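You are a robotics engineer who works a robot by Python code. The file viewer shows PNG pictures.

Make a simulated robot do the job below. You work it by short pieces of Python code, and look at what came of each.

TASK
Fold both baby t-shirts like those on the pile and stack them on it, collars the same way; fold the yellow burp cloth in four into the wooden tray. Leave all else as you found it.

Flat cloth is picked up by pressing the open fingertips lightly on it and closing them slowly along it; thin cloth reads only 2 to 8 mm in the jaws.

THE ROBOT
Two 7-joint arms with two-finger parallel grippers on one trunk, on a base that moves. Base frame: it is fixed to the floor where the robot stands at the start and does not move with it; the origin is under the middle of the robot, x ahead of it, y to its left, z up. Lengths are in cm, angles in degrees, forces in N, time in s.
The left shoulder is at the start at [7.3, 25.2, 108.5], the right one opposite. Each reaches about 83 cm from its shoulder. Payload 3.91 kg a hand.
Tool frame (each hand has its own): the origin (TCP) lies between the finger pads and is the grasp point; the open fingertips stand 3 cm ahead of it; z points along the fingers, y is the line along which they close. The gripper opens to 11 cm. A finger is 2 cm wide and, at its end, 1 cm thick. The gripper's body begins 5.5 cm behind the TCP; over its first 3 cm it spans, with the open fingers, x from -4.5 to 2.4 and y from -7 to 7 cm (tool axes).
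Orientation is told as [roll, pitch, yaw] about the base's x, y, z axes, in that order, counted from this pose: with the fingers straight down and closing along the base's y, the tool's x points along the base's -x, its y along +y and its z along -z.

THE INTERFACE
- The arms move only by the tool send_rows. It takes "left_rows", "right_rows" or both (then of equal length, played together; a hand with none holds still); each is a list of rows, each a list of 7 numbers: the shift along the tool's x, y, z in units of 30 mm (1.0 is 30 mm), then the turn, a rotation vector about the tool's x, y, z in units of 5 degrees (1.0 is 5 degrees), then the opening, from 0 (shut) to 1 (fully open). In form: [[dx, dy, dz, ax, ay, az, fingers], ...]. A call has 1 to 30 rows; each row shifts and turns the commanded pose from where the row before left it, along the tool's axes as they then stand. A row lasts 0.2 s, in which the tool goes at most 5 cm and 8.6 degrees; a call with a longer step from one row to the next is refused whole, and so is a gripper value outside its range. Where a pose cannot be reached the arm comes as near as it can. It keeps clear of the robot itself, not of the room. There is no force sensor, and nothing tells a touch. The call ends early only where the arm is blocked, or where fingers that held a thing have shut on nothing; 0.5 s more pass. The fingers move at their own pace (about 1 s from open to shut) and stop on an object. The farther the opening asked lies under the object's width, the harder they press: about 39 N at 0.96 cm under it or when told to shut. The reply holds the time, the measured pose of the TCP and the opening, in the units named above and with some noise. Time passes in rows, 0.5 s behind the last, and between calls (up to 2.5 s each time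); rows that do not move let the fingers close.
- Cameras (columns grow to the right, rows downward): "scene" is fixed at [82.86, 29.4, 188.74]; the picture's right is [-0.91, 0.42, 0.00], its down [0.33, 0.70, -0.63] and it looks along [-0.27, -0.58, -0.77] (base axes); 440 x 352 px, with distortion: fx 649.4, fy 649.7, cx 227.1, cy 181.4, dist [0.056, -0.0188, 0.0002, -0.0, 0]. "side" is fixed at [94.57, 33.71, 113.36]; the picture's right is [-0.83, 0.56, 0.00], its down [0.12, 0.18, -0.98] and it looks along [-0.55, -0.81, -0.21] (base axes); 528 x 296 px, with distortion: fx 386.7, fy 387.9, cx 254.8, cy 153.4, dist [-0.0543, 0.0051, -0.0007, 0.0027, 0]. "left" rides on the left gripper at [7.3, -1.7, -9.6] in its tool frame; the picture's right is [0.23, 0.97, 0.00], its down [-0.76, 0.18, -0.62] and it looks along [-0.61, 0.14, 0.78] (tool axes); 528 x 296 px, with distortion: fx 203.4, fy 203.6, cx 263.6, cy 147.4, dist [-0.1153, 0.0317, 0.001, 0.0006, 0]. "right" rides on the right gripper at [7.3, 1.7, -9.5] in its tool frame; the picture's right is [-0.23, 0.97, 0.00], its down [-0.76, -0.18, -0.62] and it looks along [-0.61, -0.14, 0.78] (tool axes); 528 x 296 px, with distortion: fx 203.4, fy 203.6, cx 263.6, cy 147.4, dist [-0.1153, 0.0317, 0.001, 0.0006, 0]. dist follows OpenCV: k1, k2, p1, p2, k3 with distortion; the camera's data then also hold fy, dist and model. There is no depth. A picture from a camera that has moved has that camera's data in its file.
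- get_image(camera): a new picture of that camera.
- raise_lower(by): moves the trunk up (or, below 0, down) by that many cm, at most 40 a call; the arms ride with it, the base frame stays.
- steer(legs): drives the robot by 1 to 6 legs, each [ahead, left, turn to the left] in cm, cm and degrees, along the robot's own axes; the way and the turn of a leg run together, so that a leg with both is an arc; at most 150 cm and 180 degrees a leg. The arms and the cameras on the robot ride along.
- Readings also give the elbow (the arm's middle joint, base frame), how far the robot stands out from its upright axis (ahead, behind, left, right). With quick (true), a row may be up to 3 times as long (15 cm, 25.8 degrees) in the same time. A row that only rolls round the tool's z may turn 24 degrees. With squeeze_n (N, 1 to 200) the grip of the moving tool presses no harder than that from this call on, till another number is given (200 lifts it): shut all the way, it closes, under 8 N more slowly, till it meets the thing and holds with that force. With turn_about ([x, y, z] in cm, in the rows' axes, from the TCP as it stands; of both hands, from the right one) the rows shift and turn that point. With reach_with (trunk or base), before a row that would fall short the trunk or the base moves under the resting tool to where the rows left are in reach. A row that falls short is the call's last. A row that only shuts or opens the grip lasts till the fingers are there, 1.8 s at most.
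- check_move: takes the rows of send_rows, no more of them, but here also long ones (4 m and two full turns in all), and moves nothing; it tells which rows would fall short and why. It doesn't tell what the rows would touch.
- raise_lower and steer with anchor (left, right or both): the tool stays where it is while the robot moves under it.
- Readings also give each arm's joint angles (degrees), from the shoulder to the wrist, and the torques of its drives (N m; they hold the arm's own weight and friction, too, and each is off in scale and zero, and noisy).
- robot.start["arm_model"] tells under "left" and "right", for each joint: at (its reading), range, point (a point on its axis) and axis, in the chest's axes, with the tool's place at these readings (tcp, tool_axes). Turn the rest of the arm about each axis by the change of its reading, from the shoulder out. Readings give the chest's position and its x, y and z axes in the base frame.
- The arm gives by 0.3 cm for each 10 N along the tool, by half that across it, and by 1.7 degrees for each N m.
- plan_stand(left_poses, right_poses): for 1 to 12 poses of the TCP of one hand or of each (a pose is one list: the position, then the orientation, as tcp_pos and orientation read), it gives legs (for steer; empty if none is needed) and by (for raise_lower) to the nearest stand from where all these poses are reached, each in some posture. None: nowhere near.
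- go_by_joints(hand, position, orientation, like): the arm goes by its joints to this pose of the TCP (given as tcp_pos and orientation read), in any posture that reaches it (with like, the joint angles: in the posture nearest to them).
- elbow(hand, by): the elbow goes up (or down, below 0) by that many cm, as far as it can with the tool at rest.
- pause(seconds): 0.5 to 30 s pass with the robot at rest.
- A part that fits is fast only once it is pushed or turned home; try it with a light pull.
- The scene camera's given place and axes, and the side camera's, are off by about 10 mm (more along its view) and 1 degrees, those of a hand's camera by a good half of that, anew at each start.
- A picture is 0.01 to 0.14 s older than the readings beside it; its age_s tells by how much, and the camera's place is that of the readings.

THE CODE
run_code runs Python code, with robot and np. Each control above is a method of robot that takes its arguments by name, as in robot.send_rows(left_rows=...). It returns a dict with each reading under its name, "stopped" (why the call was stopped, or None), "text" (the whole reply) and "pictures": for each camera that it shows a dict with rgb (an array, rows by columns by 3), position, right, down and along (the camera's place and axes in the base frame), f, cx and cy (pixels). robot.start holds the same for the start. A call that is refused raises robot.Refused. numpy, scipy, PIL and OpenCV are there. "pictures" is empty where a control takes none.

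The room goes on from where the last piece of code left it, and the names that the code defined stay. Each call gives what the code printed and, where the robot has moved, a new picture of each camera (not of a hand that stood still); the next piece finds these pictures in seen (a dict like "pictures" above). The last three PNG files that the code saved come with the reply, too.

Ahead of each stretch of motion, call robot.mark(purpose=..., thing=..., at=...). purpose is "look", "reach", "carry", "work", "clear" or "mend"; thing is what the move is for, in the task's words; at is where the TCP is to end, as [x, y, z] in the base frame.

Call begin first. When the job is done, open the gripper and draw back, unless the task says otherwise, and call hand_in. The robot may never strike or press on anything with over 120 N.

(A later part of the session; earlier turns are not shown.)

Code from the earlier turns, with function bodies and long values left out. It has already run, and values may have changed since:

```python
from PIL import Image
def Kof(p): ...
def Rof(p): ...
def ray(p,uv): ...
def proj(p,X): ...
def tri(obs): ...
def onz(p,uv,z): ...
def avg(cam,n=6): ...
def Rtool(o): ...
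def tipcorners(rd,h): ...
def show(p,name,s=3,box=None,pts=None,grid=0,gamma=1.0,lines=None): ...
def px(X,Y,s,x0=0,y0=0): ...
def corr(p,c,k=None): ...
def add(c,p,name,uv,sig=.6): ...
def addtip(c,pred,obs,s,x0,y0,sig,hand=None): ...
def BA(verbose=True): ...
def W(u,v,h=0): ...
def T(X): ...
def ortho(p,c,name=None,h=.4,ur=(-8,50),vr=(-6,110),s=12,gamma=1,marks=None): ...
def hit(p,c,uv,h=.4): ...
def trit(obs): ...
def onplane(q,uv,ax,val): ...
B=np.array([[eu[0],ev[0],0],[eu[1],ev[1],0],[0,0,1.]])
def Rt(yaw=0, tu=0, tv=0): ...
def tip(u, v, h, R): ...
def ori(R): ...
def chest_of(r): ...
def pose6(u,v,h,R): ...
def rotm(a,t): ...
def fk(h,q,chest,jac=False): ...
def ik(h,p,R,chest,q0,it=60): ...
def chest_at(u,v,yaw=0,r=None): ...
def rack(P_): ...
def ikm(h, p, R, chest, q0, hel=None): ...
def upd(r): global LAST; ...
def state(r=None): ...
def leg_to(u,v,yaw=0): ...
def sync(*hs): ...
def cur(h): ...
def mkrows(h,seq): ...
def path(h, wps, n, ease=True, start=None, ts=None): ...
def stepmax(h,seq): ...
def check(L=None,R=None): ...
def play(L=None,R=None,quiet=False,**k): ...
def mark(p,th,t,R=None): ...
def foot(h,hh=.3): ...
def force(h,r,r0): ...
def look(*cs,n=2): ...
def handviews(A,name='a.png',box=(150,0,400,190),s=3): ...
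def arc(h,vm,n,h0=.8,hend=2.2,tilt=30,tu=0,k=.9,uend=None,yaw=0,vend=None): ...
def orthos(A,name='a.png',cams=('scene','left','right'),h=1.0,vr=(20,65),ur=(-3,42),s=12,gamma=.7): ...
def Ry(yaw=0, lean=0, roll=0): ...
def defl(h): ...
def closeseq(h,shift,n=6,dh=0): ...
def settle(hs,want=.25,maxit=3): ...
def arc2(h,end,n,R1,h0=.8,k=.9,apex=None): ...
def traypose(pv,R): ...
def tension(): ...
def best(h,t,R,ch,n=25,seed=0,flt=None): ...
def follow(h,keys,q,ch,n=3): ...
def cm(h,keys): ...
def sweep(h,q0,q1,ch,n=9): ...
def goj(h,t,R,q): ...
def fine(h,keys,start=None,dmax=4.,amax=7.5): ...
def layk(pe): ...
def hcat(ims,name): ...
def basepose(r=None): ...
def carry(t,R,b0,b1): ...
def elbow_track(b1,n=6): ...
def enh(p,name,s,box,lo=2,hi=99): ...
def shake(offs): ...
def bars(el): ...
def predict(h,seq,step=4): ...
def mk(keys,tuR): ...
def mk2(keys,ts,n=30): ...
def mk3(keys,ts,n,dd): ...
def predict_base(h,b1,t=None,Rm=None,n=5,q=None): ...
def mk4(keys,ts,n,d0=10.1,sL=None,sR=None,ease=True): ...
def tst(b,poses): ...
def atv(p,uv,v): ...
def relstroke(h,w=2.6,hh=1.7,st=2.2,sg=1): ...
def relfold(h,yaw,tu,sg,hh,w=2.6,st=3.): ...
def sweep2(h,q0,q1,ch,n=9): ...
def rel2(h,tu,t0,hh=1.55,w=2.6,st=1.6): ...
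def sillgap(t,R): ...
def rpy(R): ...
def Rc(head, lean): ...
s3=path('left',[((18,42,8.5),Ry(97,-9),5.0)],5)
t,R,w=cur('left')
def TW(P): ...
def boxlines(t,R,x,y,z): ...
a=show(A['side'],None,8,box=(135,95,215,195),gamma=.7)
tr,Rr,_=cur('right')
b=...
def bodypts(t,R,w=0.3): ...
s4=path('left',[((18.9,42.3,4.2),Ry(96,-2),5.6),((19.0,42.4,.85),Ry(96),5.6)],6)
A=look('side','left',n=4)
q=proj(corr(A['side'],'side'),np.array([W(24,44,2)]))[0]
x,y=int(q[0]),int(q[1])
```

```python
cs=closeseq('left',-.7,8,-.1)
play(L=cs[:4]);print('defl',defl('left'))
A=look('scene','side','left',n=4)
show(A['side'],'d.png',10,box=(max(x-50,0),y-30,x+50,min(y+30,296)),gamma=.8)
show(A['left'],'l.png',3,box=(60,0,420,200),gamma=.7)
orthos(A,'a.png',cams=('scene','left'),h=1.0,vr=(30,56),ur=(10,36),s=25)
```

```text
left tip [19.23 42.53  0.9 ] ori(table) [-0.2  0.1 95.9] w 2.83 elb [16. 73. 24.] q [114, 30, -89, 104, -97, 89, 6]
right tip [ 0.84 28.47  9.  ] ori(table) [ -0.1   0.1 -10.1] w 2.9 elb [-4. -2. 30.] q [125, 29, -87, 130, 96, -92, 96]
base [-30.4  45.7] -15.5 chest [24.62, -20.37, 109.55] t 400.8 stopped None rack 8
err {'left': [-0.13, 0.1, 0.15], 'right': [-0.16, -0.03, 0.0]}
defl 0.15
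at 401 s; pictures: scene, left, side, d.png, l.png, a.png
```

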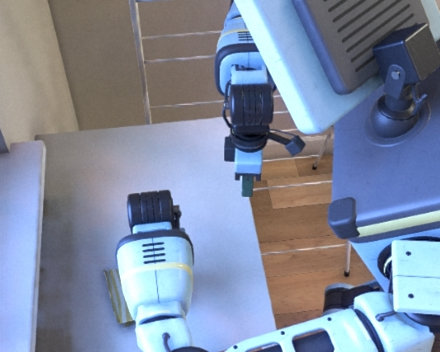

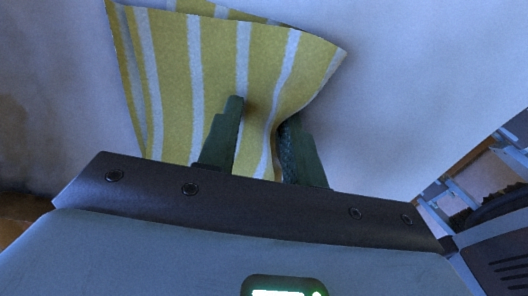

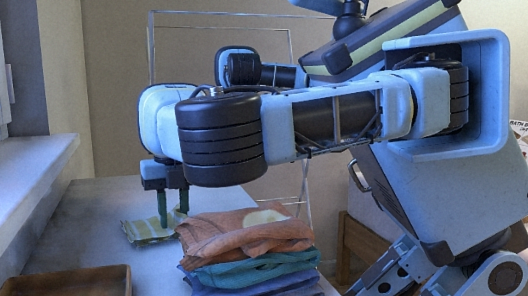

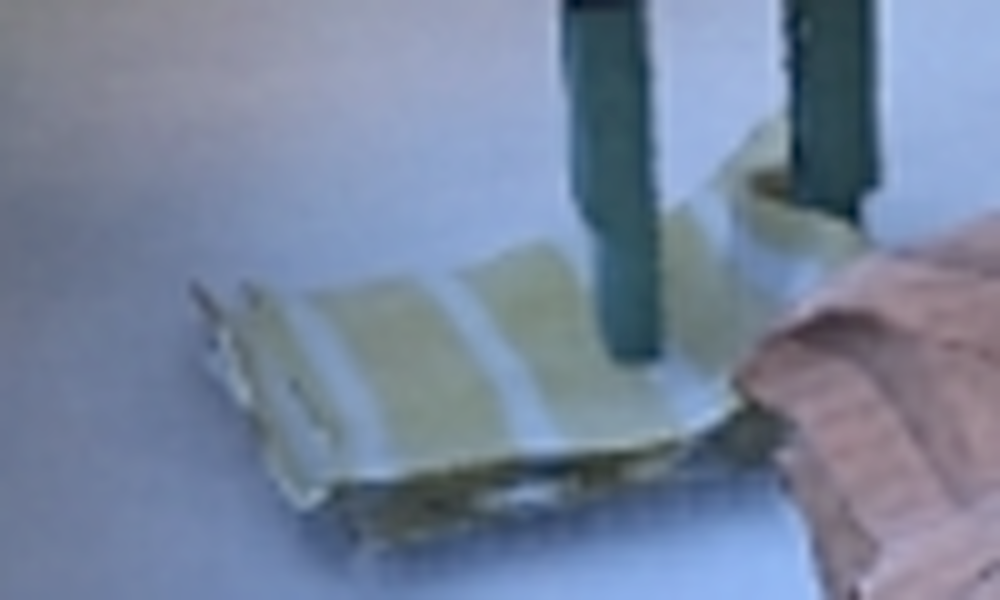

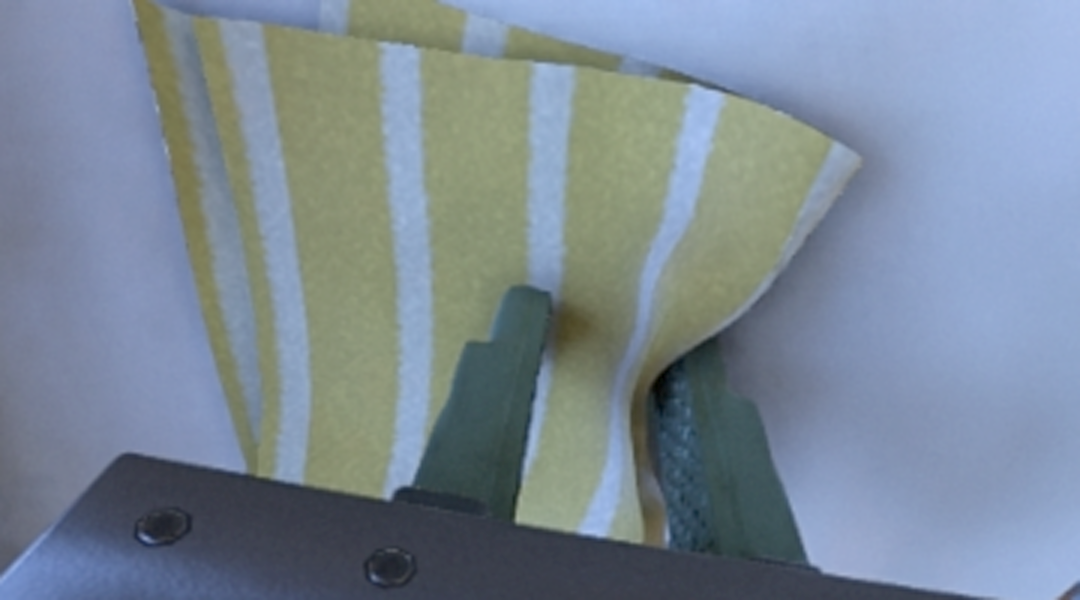

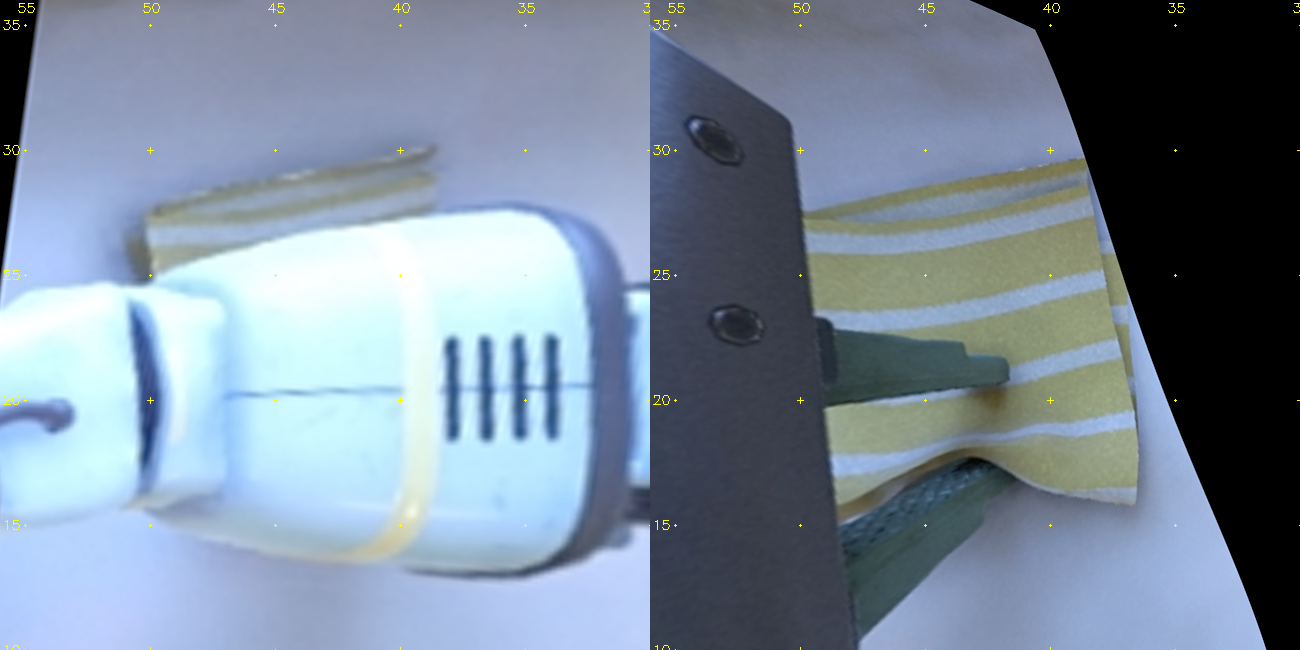

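```python
t,R,w=cur('left');yv=B.T@R[:,1];yv[2]=0
sq=[(t+[0,0,.45]-yv*.15,R,2.5),(t+[0,0,.45]-yv*.45,R,1.95),(t+[0,0,.45]-yv*.72,R,1.4)]
play(L=sq);print('defl',defl('left'))
A=look('scene','side','left',n=4)
show(A['side'],'d.png',10,box=(max(x-50,0),y-30,x+50,min(y+30,296)),gamma=.8)
show(A['left'],'l.png',3,box=(60,0,420,200),gamma=.7)
orthos(A,'a.png',cams=('scene','left'),h=1.0,vr=(30,56),ur=(10,36),s=25)
```

```text
left tip [19.85 42.56  1.18] ori(table) [-0.1  0.1 95.9] w 1.44 elb [16. 73. 24.] q [114, 30, -88, 103, -96, 90, 4]
right tip [ 0.86 28.47  9.  ] ori(table) [ -0.1   0.1 -10.1] w 2.9 elb [-4. -2. 30.] q [125, 29, -87, 130, 96, -92, 96]
base [-30.4  45.7] -15.5 chest [24.65, -20.37, 109.55] t 401.7 stopped None rack 8
err {'left': [-0.22, 0.06, -0.02], 'right': [-0.14, -0.03, 0.0]}
defl -0.02
at 402 s; pictures: scene, left, side, d.png, l.png, a.png
```

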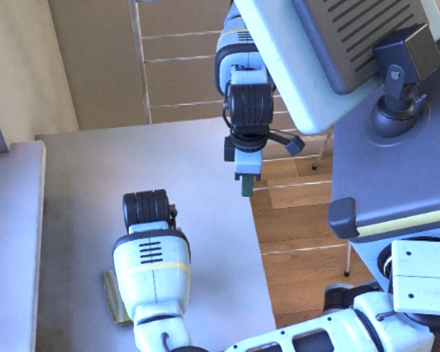

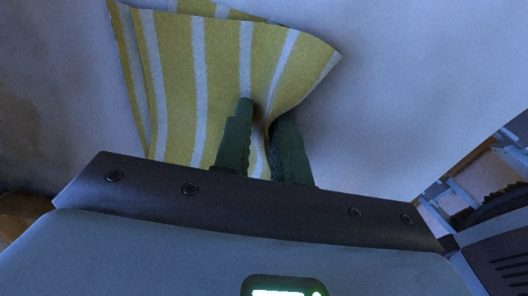

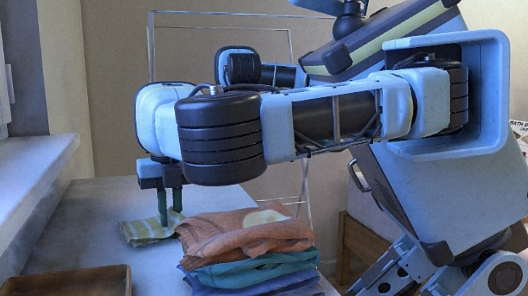

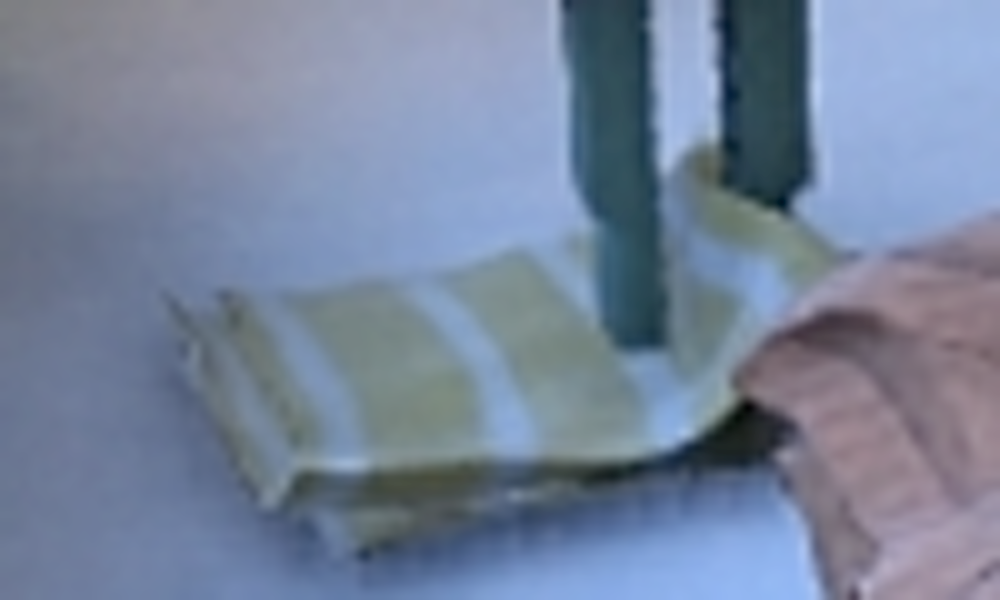

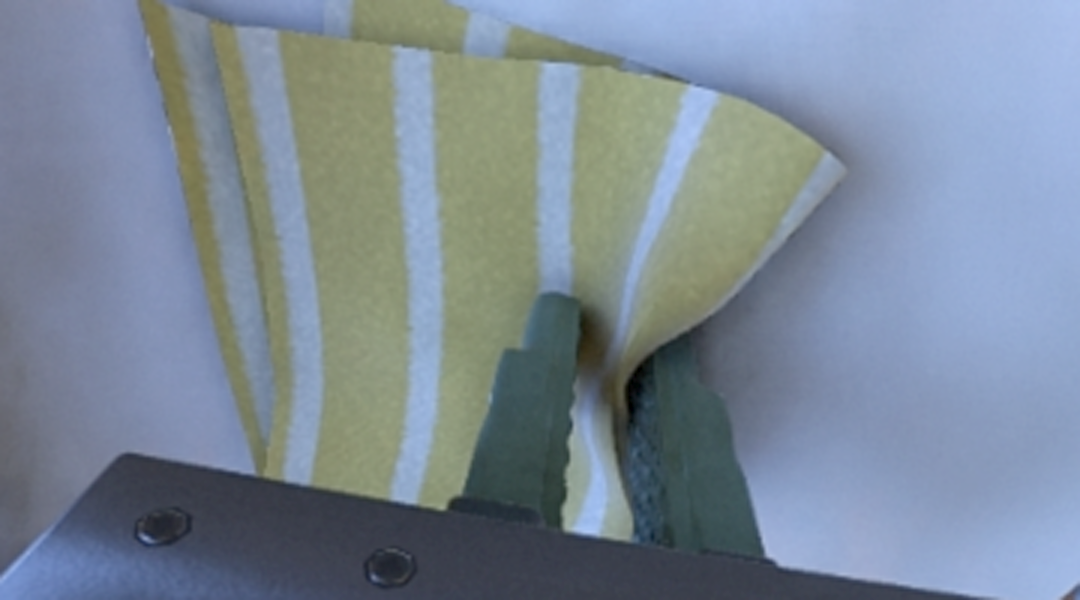

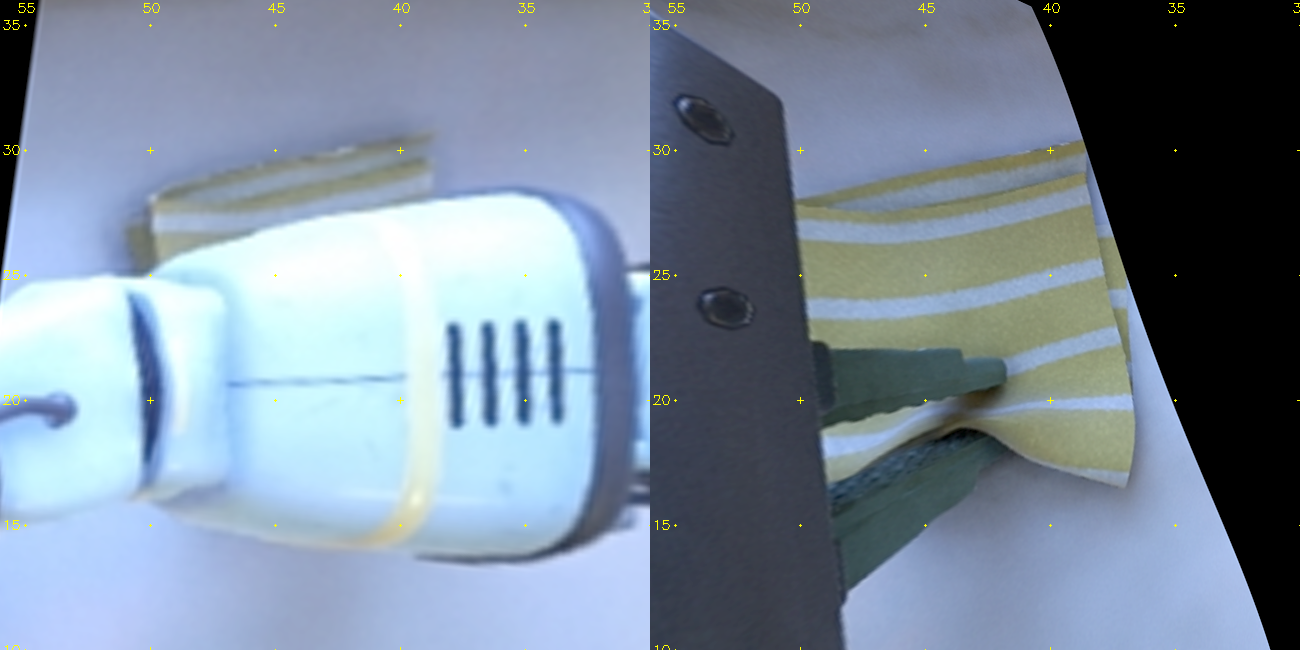

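```python
t,R,w=cur('left')
play(L=[(t+[0,0,-.1],R,0)],quiet=True);state()
A=look('side','left',n=3)
show(A['side'],'d.png',10,box=(max(x-50,0),y-30,x+50,min(y+30,296)),gamma=.8)
show(A['left'],'l.png',3,box=(60,0,420,200),gamma=.7)
def Rq(yaw,lean,roll): return Ry(yaw,lean,roll)
print((B.T@Ry(96,0,-15))[:,2],(B.T@Ry(0,16,-15)).round(2))
```

```text
left tip [20.01 42.57  1.31] ori(table) [-0.3  0.2 95.9] w 0.36 elb [16. 73. 24.] q [114, 30, -88, 103, -96, 90, 4]
right tip [ 0.83 28.47  9.  ] ori(table) [ -0.1   0.1 -10.1] w 2.9 elb [-4. -2. 30.] q [125, 29, -87, 130, 96, -92, 96]
base [-30.4  45.7] -15.5 chest [24.62, -20.36, 109.55] t 402.4 stopped None rack 8
[ 0.25740121  0.02705396 -0.96592583] [[-0.96 -0.    0.28]
 [-0.07  0.97 -0.25]
 [-0.27 -0.26 -0.93]]
at 402 s; pictures: scene, left, side, d.png, l.png
```

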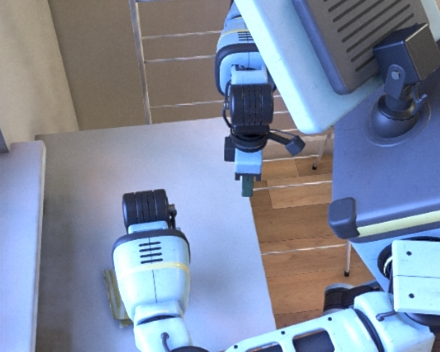

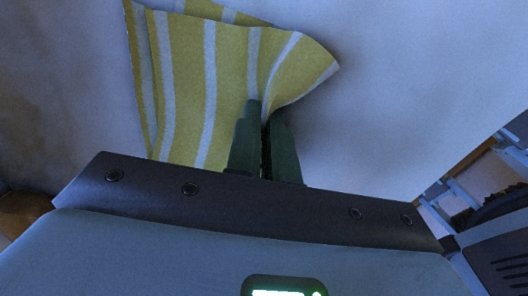

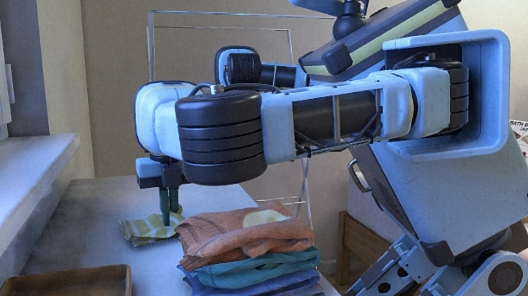

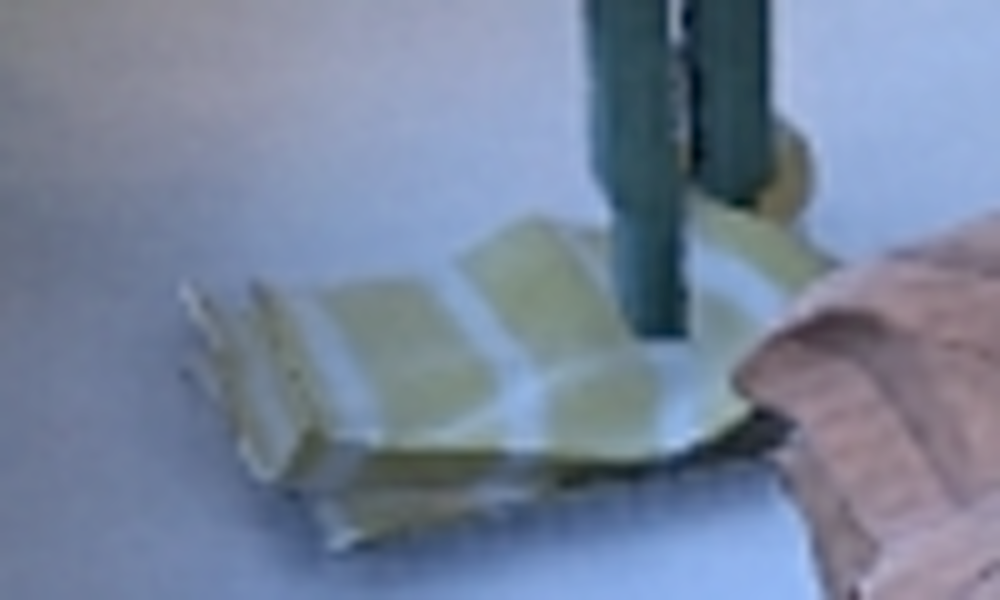

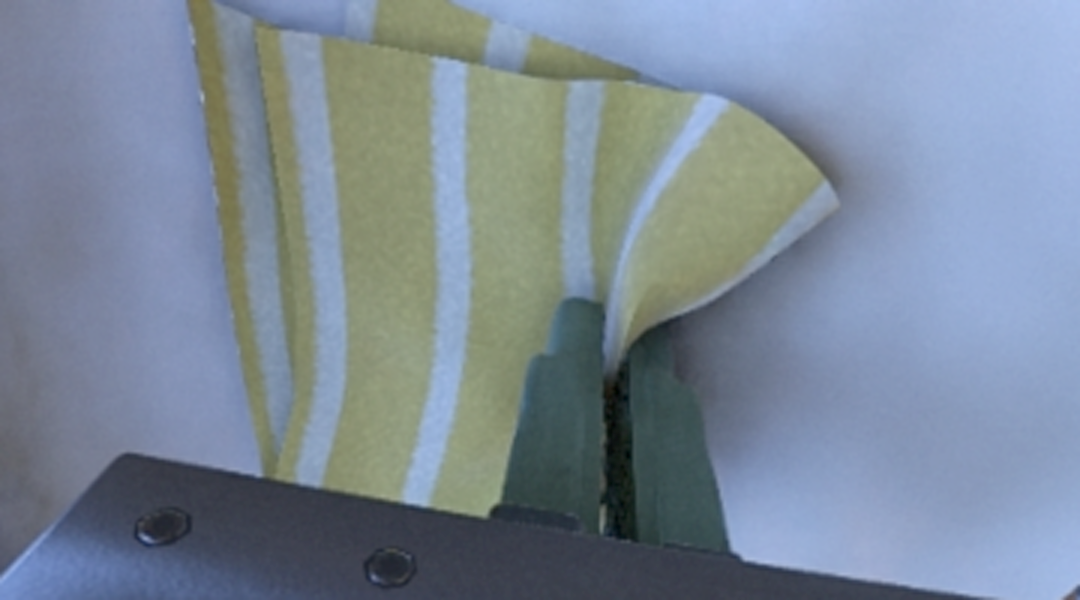

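```python
s5=path('left',[((20.3,45,2.0),Ry(68,0,-7),0),((23,48.5,2.2),Ry(33,0,-10),0),((28,51.3,2.4),Ry(4,3,-12),0),((33,53.8,3.6),Ry(-7,10,-15),0),((35,57.5,5.6),Ry(-5,13,-18),0),((35,62.5,5.8),Ry(-2,13,-18),0)],32)
print([round(float(sillgap(t,R)),1) for t,R,w in s5[::2]]);predict('left',s5)
if check(L=s5) and min(sillgap(t,R) for t,R,w in s5)>1.0:
    mark('carry','yellow burp cloth',(35,72,2.1),Ry(-2,13,-12))
    s5=path('left',[((20.3,45,2.0),Ry(68,0,-7),0),((23,48.5,2.2),Ry(33,0,-10),0),((28,51.3,2.4),Ry(4,3,-12),0),((33,53.8,3.6),Ry(-7,10,-15),0),((35,57.5,5.6),Ry(-5,13,-18),0),((35,62.5,5.8),Ry(-2,13,-18),0)],28)
    play(L=s5)
    A=look('side','left',n=4)
    show(A['side'],'d.png',6,box=(0,180,170,296),gamma=.6)
    show(A['left'],'l.png',2,gamma=.6)
    orthos(A,'a.png',cams=('left',),h=2.9,vr=(48,84),ur=(20,47),s=22)
```

```text
[11.7, 12.0, 12.0, 12.1, 12.2, 12.1, 11.7, 11.2, 10.8, 9.9, 8.2, 6.3, 2.9, 1.0, 0.9, 1.0]
left [([16, 74, 24], np.float64(0.0)), ([15, 76, 25], np.float64(0.0)), ([15, 79, 25], np.float64(0.0)), ([14, 81, 25], np.float64(0.0)), ([13, 83, 25], np.float64(0.0)), ([12, 84, 25], np.float64(0.0)), ([10, 87, 26], np.float64(0.0)), ([8, 90, 26], np.float64(0.0))]
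left 32 step (np.float64(2.1), np.float64(4.8))
check: every row is in reach
at 402 s; pictures: scene, side
```

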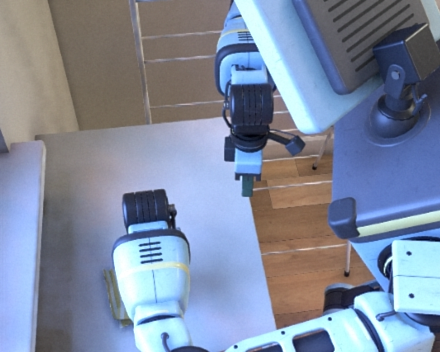

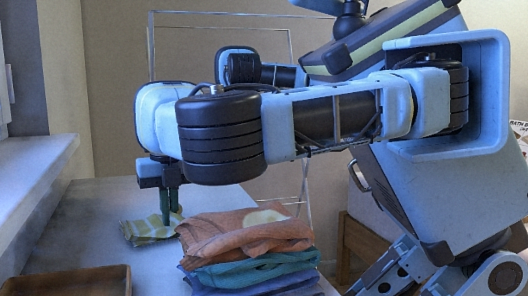

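```python
s5=path('left',[((20.3,45,2.0),Ry(68,0,-7),0),((23,48.5,2.2),Ry(33,0,-10),0),((28,51.3,2.4),Ry(4,4,-12),0),((33,53.8,3.6),Ry(-6,12,-15),0),((34.9,57.5,5.6),Ry(-5,15,-18),0),((34.9,62.5,5.8),Ry(-3,15,-18),0)],28)
print([round(float(sillgap(t,R)),1) for t,R,w in s5[::2]])
if check(L=s5) and min(sillgap(t,R) for t,R,w in s5)>1.0:
    mark('carry','yellow burp cloth',(35,72,2.1),Ry(-2,14,-12))
    play(L=s5)
    A=look('side','left',n=4)
    show(A['side'],'d.png',6,box=(0,180,170,296),gamma=.6)
    show(A['left'],'l.png',2,gamma=.6)
    orthos(A,'a.png',cams=('left',),h=2.9,vr=(48,84),ur=(20,47),s=22)
```

```text
[11.7, 12.0, 12.1, 12.2, 12.1, 11.8, 11.3, 10.8, 9.7, 7.8, 5.0, 2.0, 1.2, 1.3]
left 28 step (np.float64(2.4), np.float64(5.5))
check: every row is in reach
left tip [34.73 62.65  5.78] ori(table) [-18.6 -14.3   1.8] w 0.32 elb [ 7. 91. 26.] q [116, 64, -86, 99, -91, 67, -131]
right tip [ 0.85 28.47  9.  ] ori(table) [ -0.1   0.1 -10.1] w 2.9 elb [-4. -2. 30.] q [125, 29, -86, 130, 97, -92, 96]
base [-30.4  45.7] -15.5 chest [24.68, -20.34, 109.41] t 408.5 stopped None rack 8
err {'left': [-0.17, 0.15, -0.02], 'right': [-0.15, -0.02, 0.0]}
at 409 s; pictures: scene, left, side, d.png, l.png, a.png
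```

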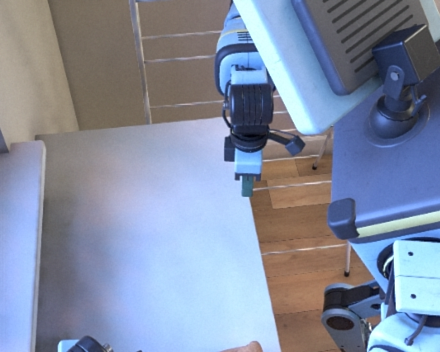

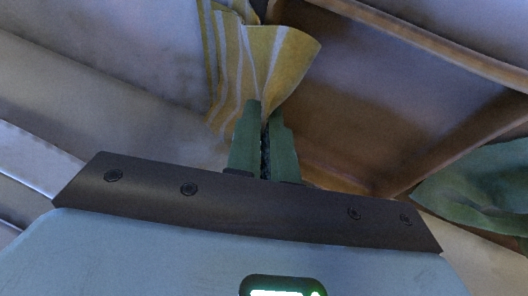

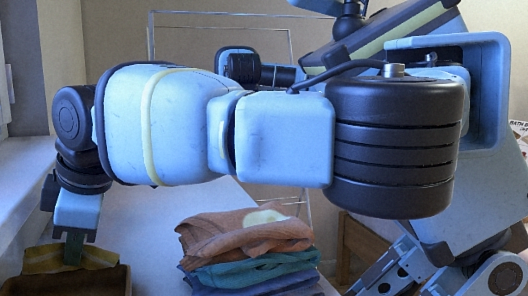

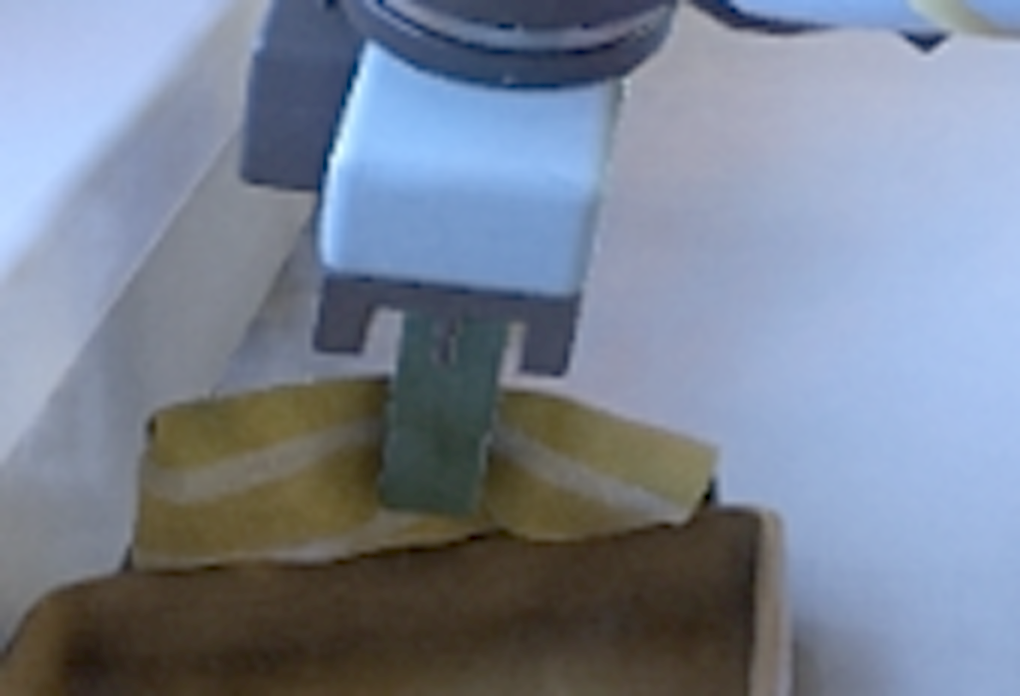

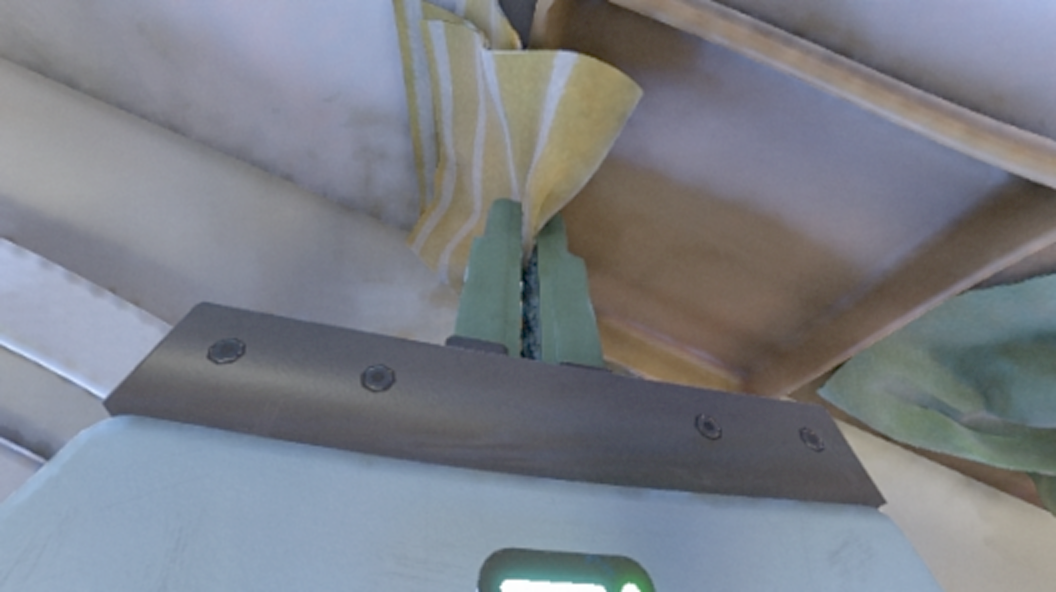

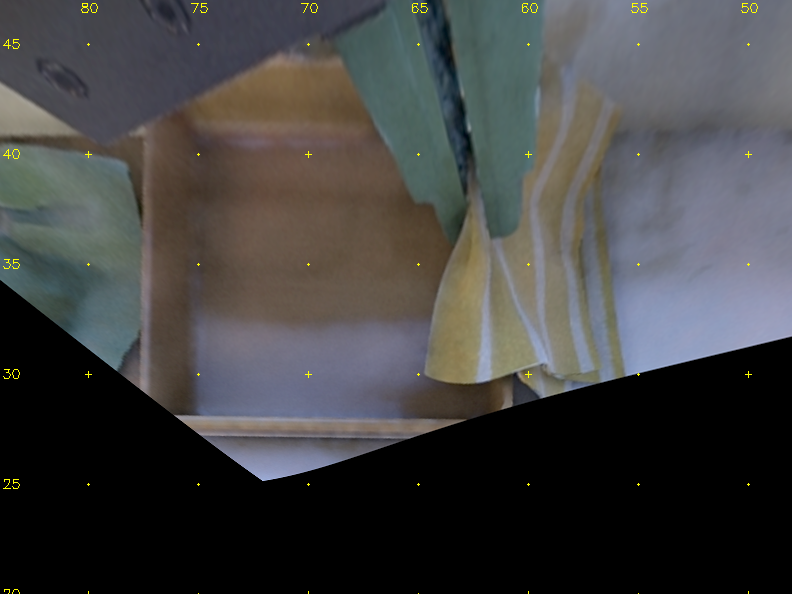

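```python
s6=path('left',[((34.9,67.5,5.3),Ry(-3,15,-18),0)],5)
play(L=s6)
A=look('side','left',n=3)
show(A['side'],'d.png',6,box=(0,180,170,296),gamma=.6)
show(A['left'],'l.png',2,gamma=.6)
orthos(A,'a.png',cams=('left',),h=2.9,vr=(52,84),ur=(20,47),s=22)
```

```text
left tip [34.78 67.71  5.33] ori(table) [-18.5 -14.3   1.8] w 0.32 elb [ 5. 93. 26.] q [114, 70, -84, 98, -88, 67, -138]
right tip [ 0.85 28.47  8.99] ori(table) [ -0.1   0.1 -10.1] w 2.9 elb [-4. -2. 30.] q [125, 29, -86, 130, 97, -92, 96]
base [-30.4  45.7] -15.5 chest [24.68, -20.35, 109.41] t 409.9 stopped None rack 8
err {'left': [-0.13, 0.2, 0.03], 'right': [-0.15, -0.02, -0.01]}
at 410 s; pictures: scene, left, side, d.png, l.png, a.png
```

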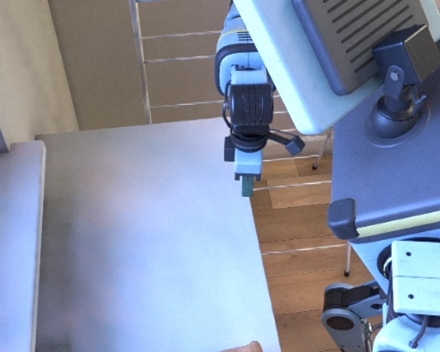

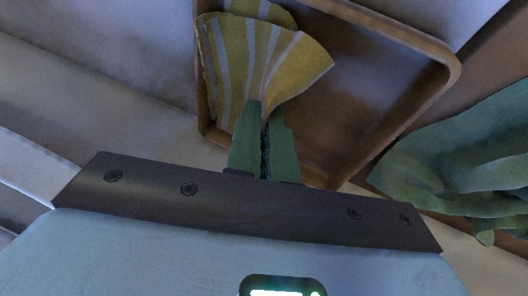

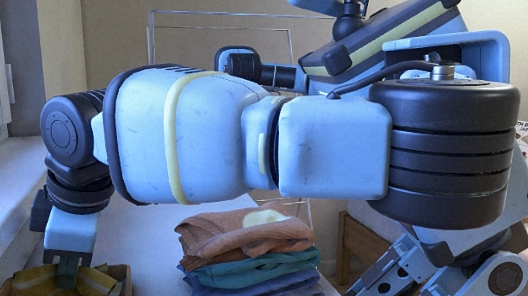

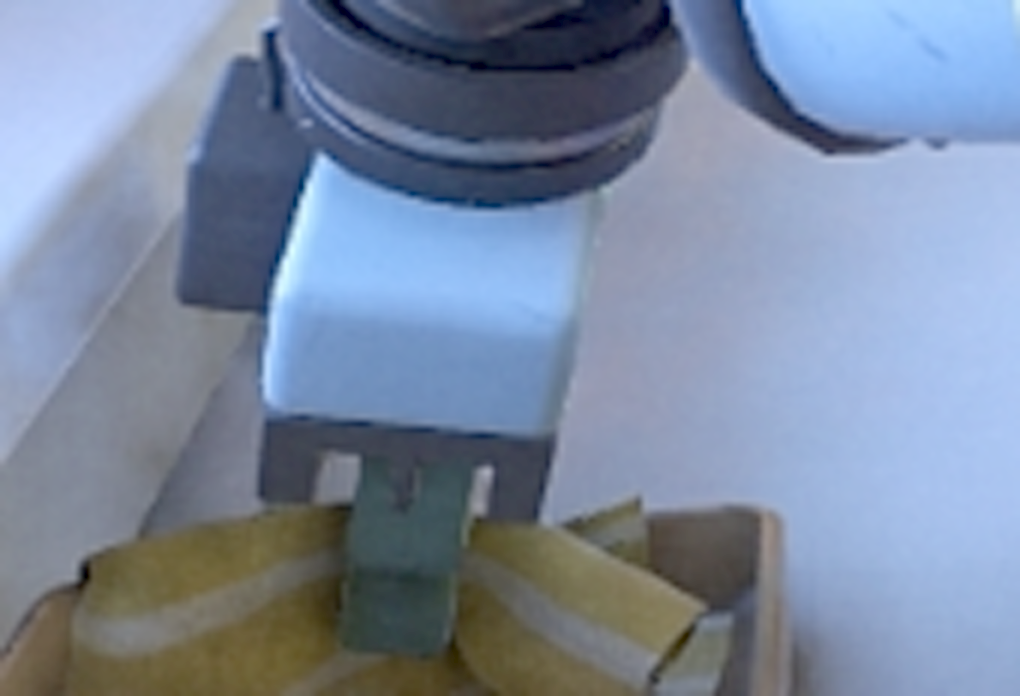

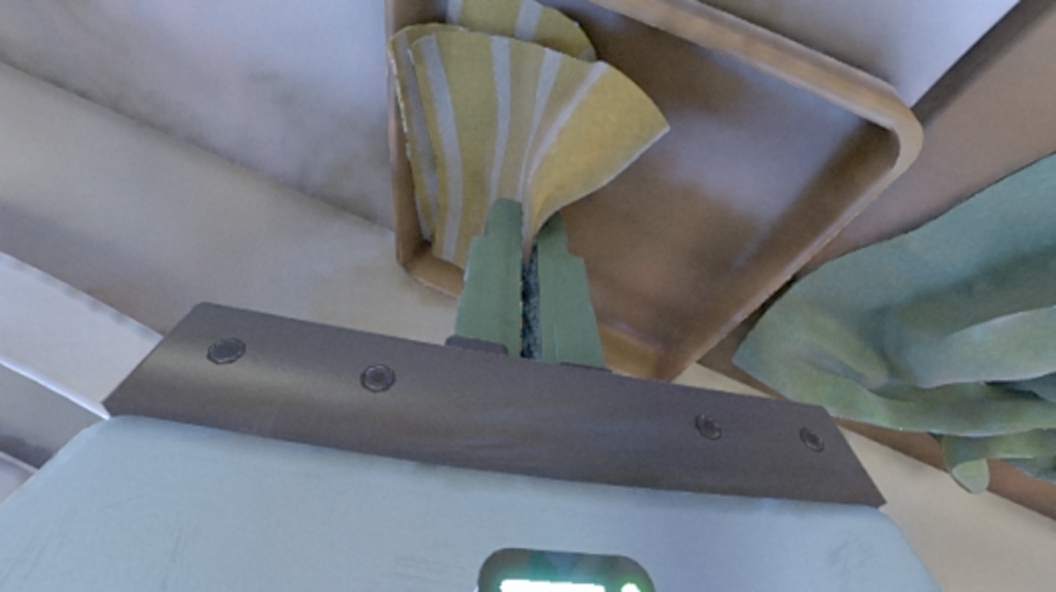

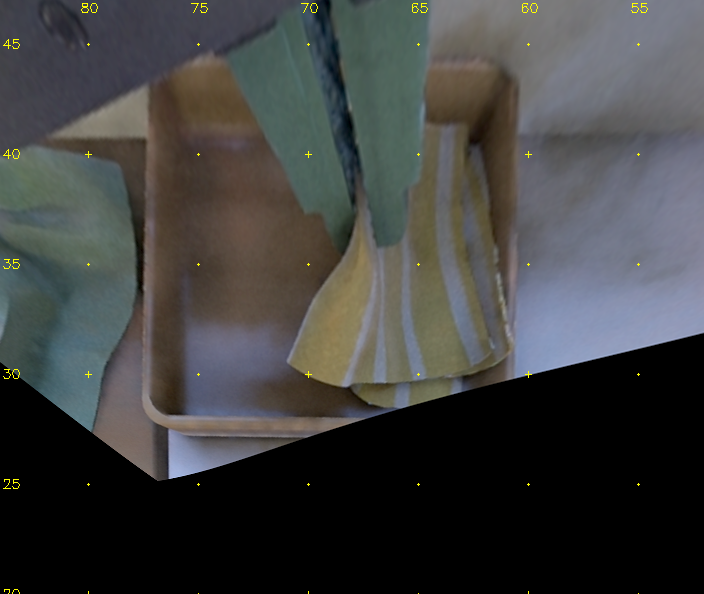

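```python
s7=path('left',[((34.9,70.0,4.1),Ry(-3,15,-15),0),((35.0,71.3,2.1),Ry(-2,14,-9),0)],6)
print([round(float(sillgap(t,R)),1) for t,R,w in s7])
play(L=s7)
A=look('side','left',n=3)
show(A['left'],'l.png',3,box=(120,0,460,200),gamma=.55)
orthos(A,'a.png',cams=('left',),h=1.6,vr=(56,84),ur=(22,47),s=26)
```

```text
[1.4, 1.4, 1.5, 1.6, 1.7, 1.7]
left tip [34.87 71.41  2.35] ori(table) [ -9.3 -14.    0.2] w 0.34 elb [ 5. 93. 25.] q [113, 70, -86, 97, -96, 70, -138]
right tip [ 0.82 28.44  9.  ] ori(table) [ -0.1   0.1 -10.1] w 2.9 elb [-4. -2. 30.] q [125, 29, -86, 130, 97, -92, 96]
base [-30.4  45.7] -15.5 chest [24.64, -20.36, 109.42] t 411.6 stopped None rack 8
err {'left': [-0.14, 0.12, 0.24], 'right': [-0.17, -0.05, 0.0]}
at 412 s; pictures: scene, left, side, l.png, a.png
```

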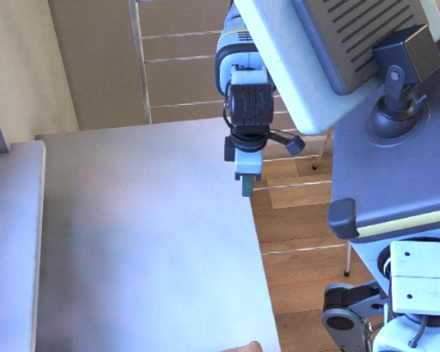

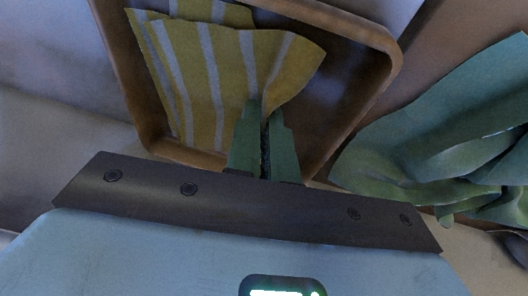

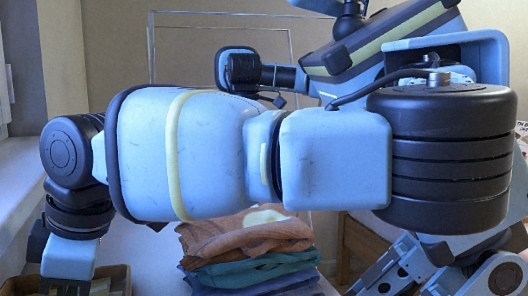

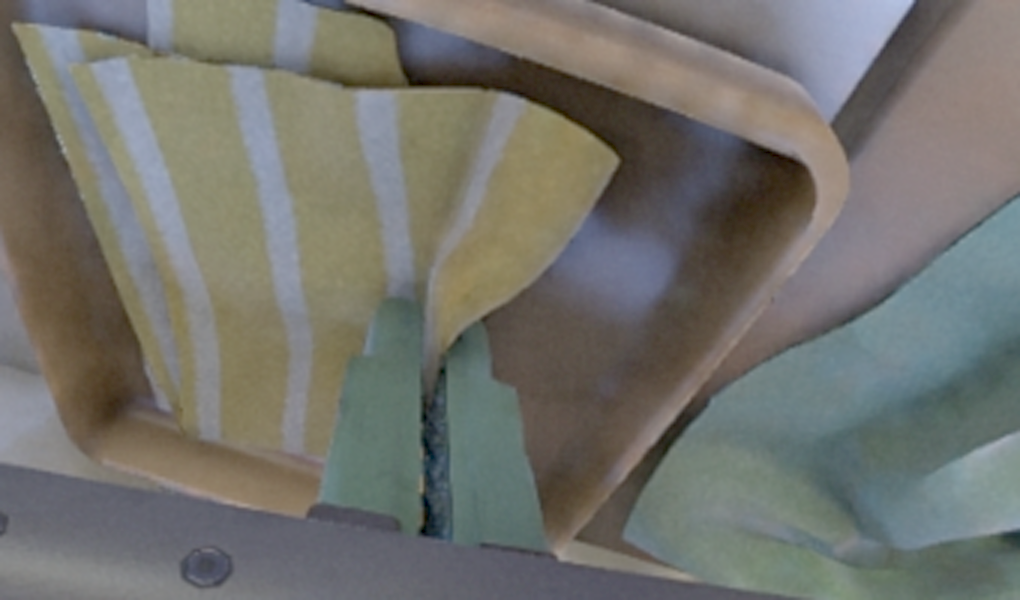

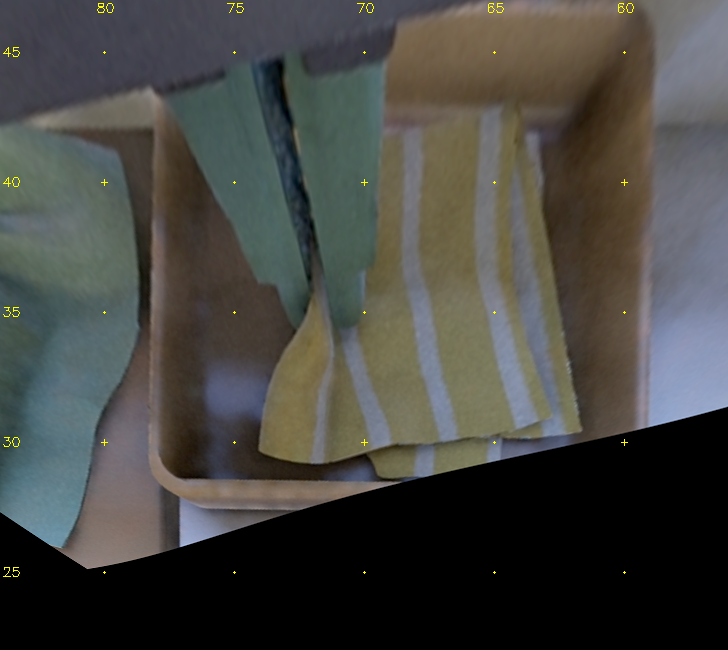

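```python
rl=[((35.3,71.6,2.65),Ry(-2,15,-8),0),((35.3,72.0,2.65),Ry(-2,15,-6),.9),((35.3,72.4,2.65),Ry(-2,15,-4),1.8),((35.3,72.7,2.7),Ry(-2,15,-2),2.7),((35.3,72.8,2.9),Ry(-2,15,-1),3.2)]
rl2=path('left',[((34.7,72.8,5.5),Ry(-2,15,0),3.4),((33.2,72,9),Ry(-2,10,0),3.6),((31,70,13),Ry(0,2,0),4)],8,start=rl[-1])
print([round(float(sillgap(t,R)),1) for t,R,w in rl+rl2])
if check(L=rl+rl2) and min(sillgap(t,R) for t,R,w in rl+rl2)>1.0:
    mark('clear','yellow burp cloth',(31,70,13),Ry(0,2,0))
    play(L=rl+rl2)
    A=look('side','left',n=5)
    show(A['side'],'d.png',6,box=(0,200,170,296),gamma=.6)
    show(A['left'],'l.png',3,box=(120,0,460,200),gamma=.55)
    orthos(A,'a.png',cams=('left',),h=2.2,vr=(56,84),ur=(22,47),s=30)
```

```text
[1.4, 1.4, 1.4, 1.4, 1.4, 1.3, 1.7, 1.9, 2.8, 3.9, 5.1, 6.0, 6.7]
left 13 step (np.float64(1.8), np.float64(2.7))
check: every row is in reach
left tip [30.84 70.16 13.05] ori(table) [ 0. -2. -0.] w 3.84 elb [ 8. 90. 29.] q [126, 63, -83, 95, -88, 100, -132]
right tip [ 0.85 28.47  8.99] ori(table) [ -0.1   0.1 -10.1] w 2.9 elb [-4. -2. 30.] q [125, 29, -86, 130, 97, -92, 96]
base [-30.4  45.7] -15.5 chest [24.64, -20.35, 109.46] t 414.8 stopped None rack 8
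err {'left': [-0.16, 0.16, 0.05], 'right': [-0.15, -0.02, -0.01]}
at 415 s; pictures: scene, left, side, d.png, l.png, a.png
```

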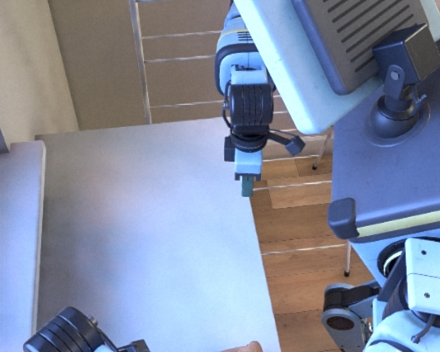

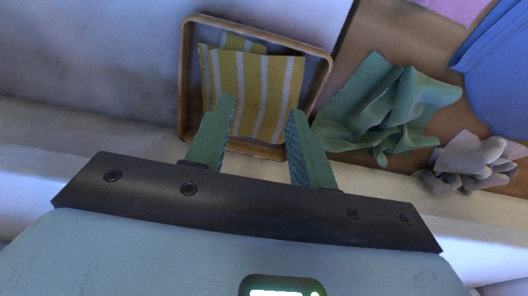

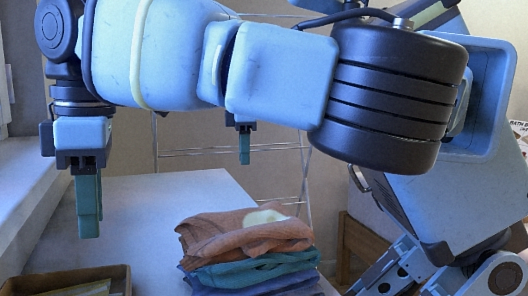

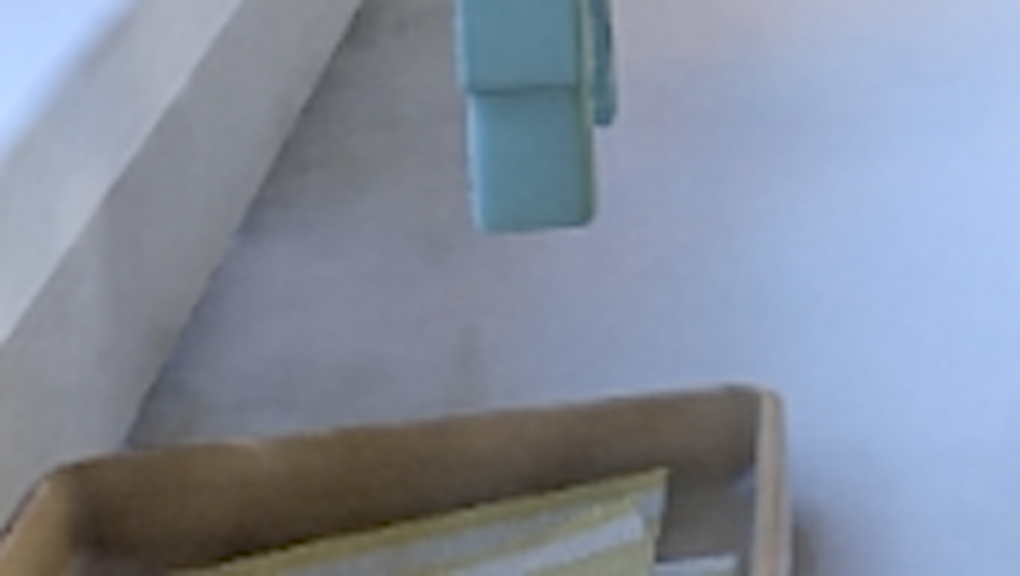

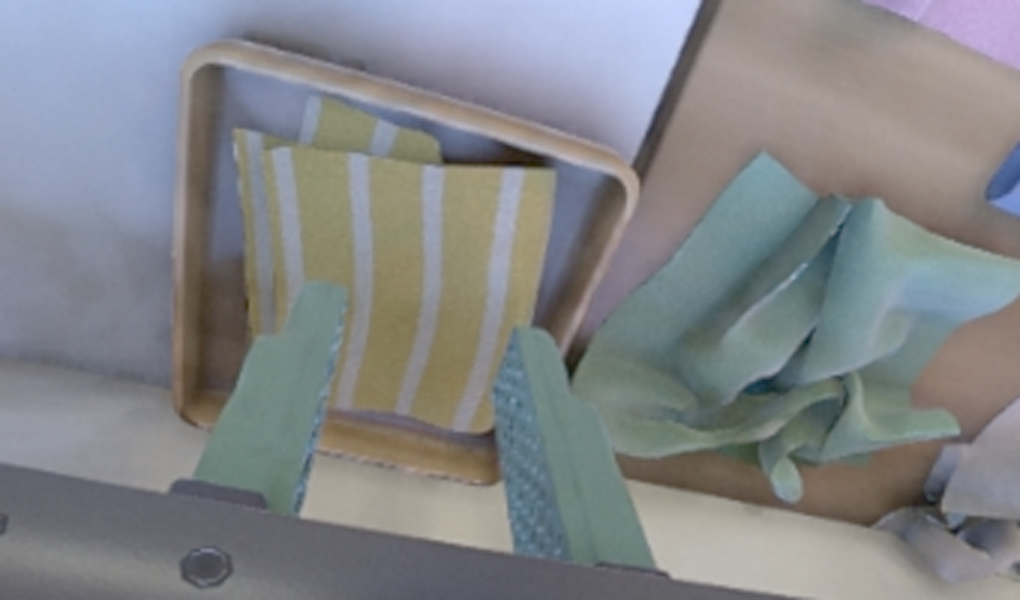

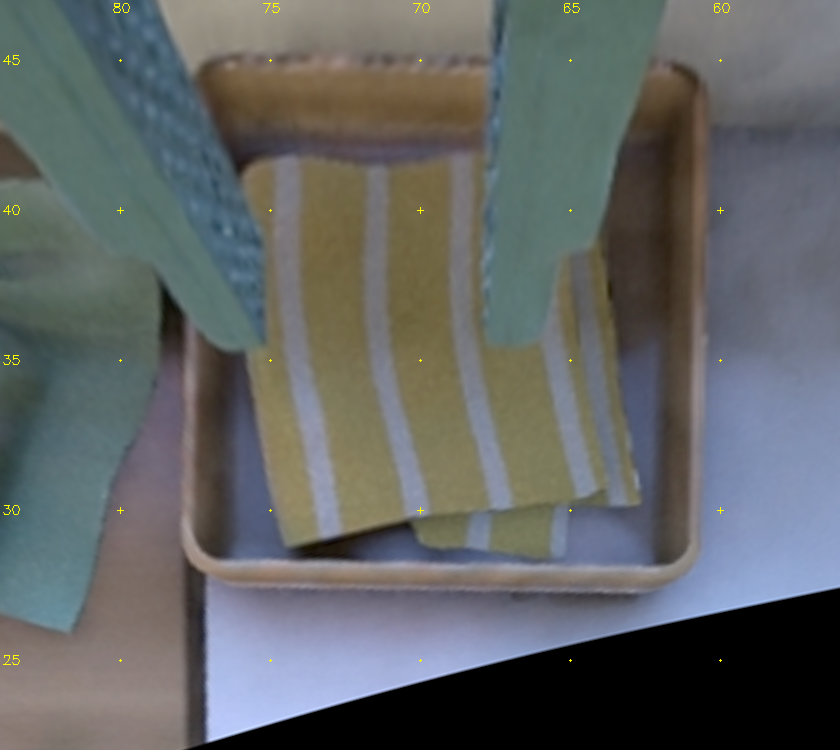

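```python
s8=path('left',[((25,70.5,16),Ry(0,12,0),6.5),((19,71,17.5),Ry(0,20,0),9)],8)
if check(L=s8):
    mark('clear','yellow burp cloth',(19,71,17.5),Ry(0,20,0))
    play(L=s8)
    A=look('side','left',n=8)
    p=corr(A['left'],'left');q=proj(p,np.array([W(34,69,2)]))[0];x_,y_=int(q[0]),int(q[1])
    show(A['left'],'l.png',8,box=(x_-70,max(y_-55,0),x_+70,y_+55),gamma=.6)
    show(A['left'],'a.png',2,gamma=.6)
```

```text
left 8 step (np.float64(2.1), np.float64(3.0))
check: every row is in reach
left tip [18.86 71.11 17.54] ori(table) [  0.2 -20.2  -0. ] w 9.03 elb [-2. 98. 29.] q [132, 83, -77, 135, -91, 98, -114]
right tip [ 0.87 28.45  8.98] ori(table) [ -0.1   0.1 -10.1] w 2.9 elb [-4. -2. 30.] q [125, 29, -86, 130, 96, -92, 96]
base [-30.4  45.7] -15.5 chest [24.64, -20.36, 109.48] t 416.8 stopped None rack 8
err {'left': [-0.15, 0.1, 0.04], 'right': [-0.12, -0.05, -0.02]}
at 417 s; pictures: scene, left, side, l.png, a.png
```

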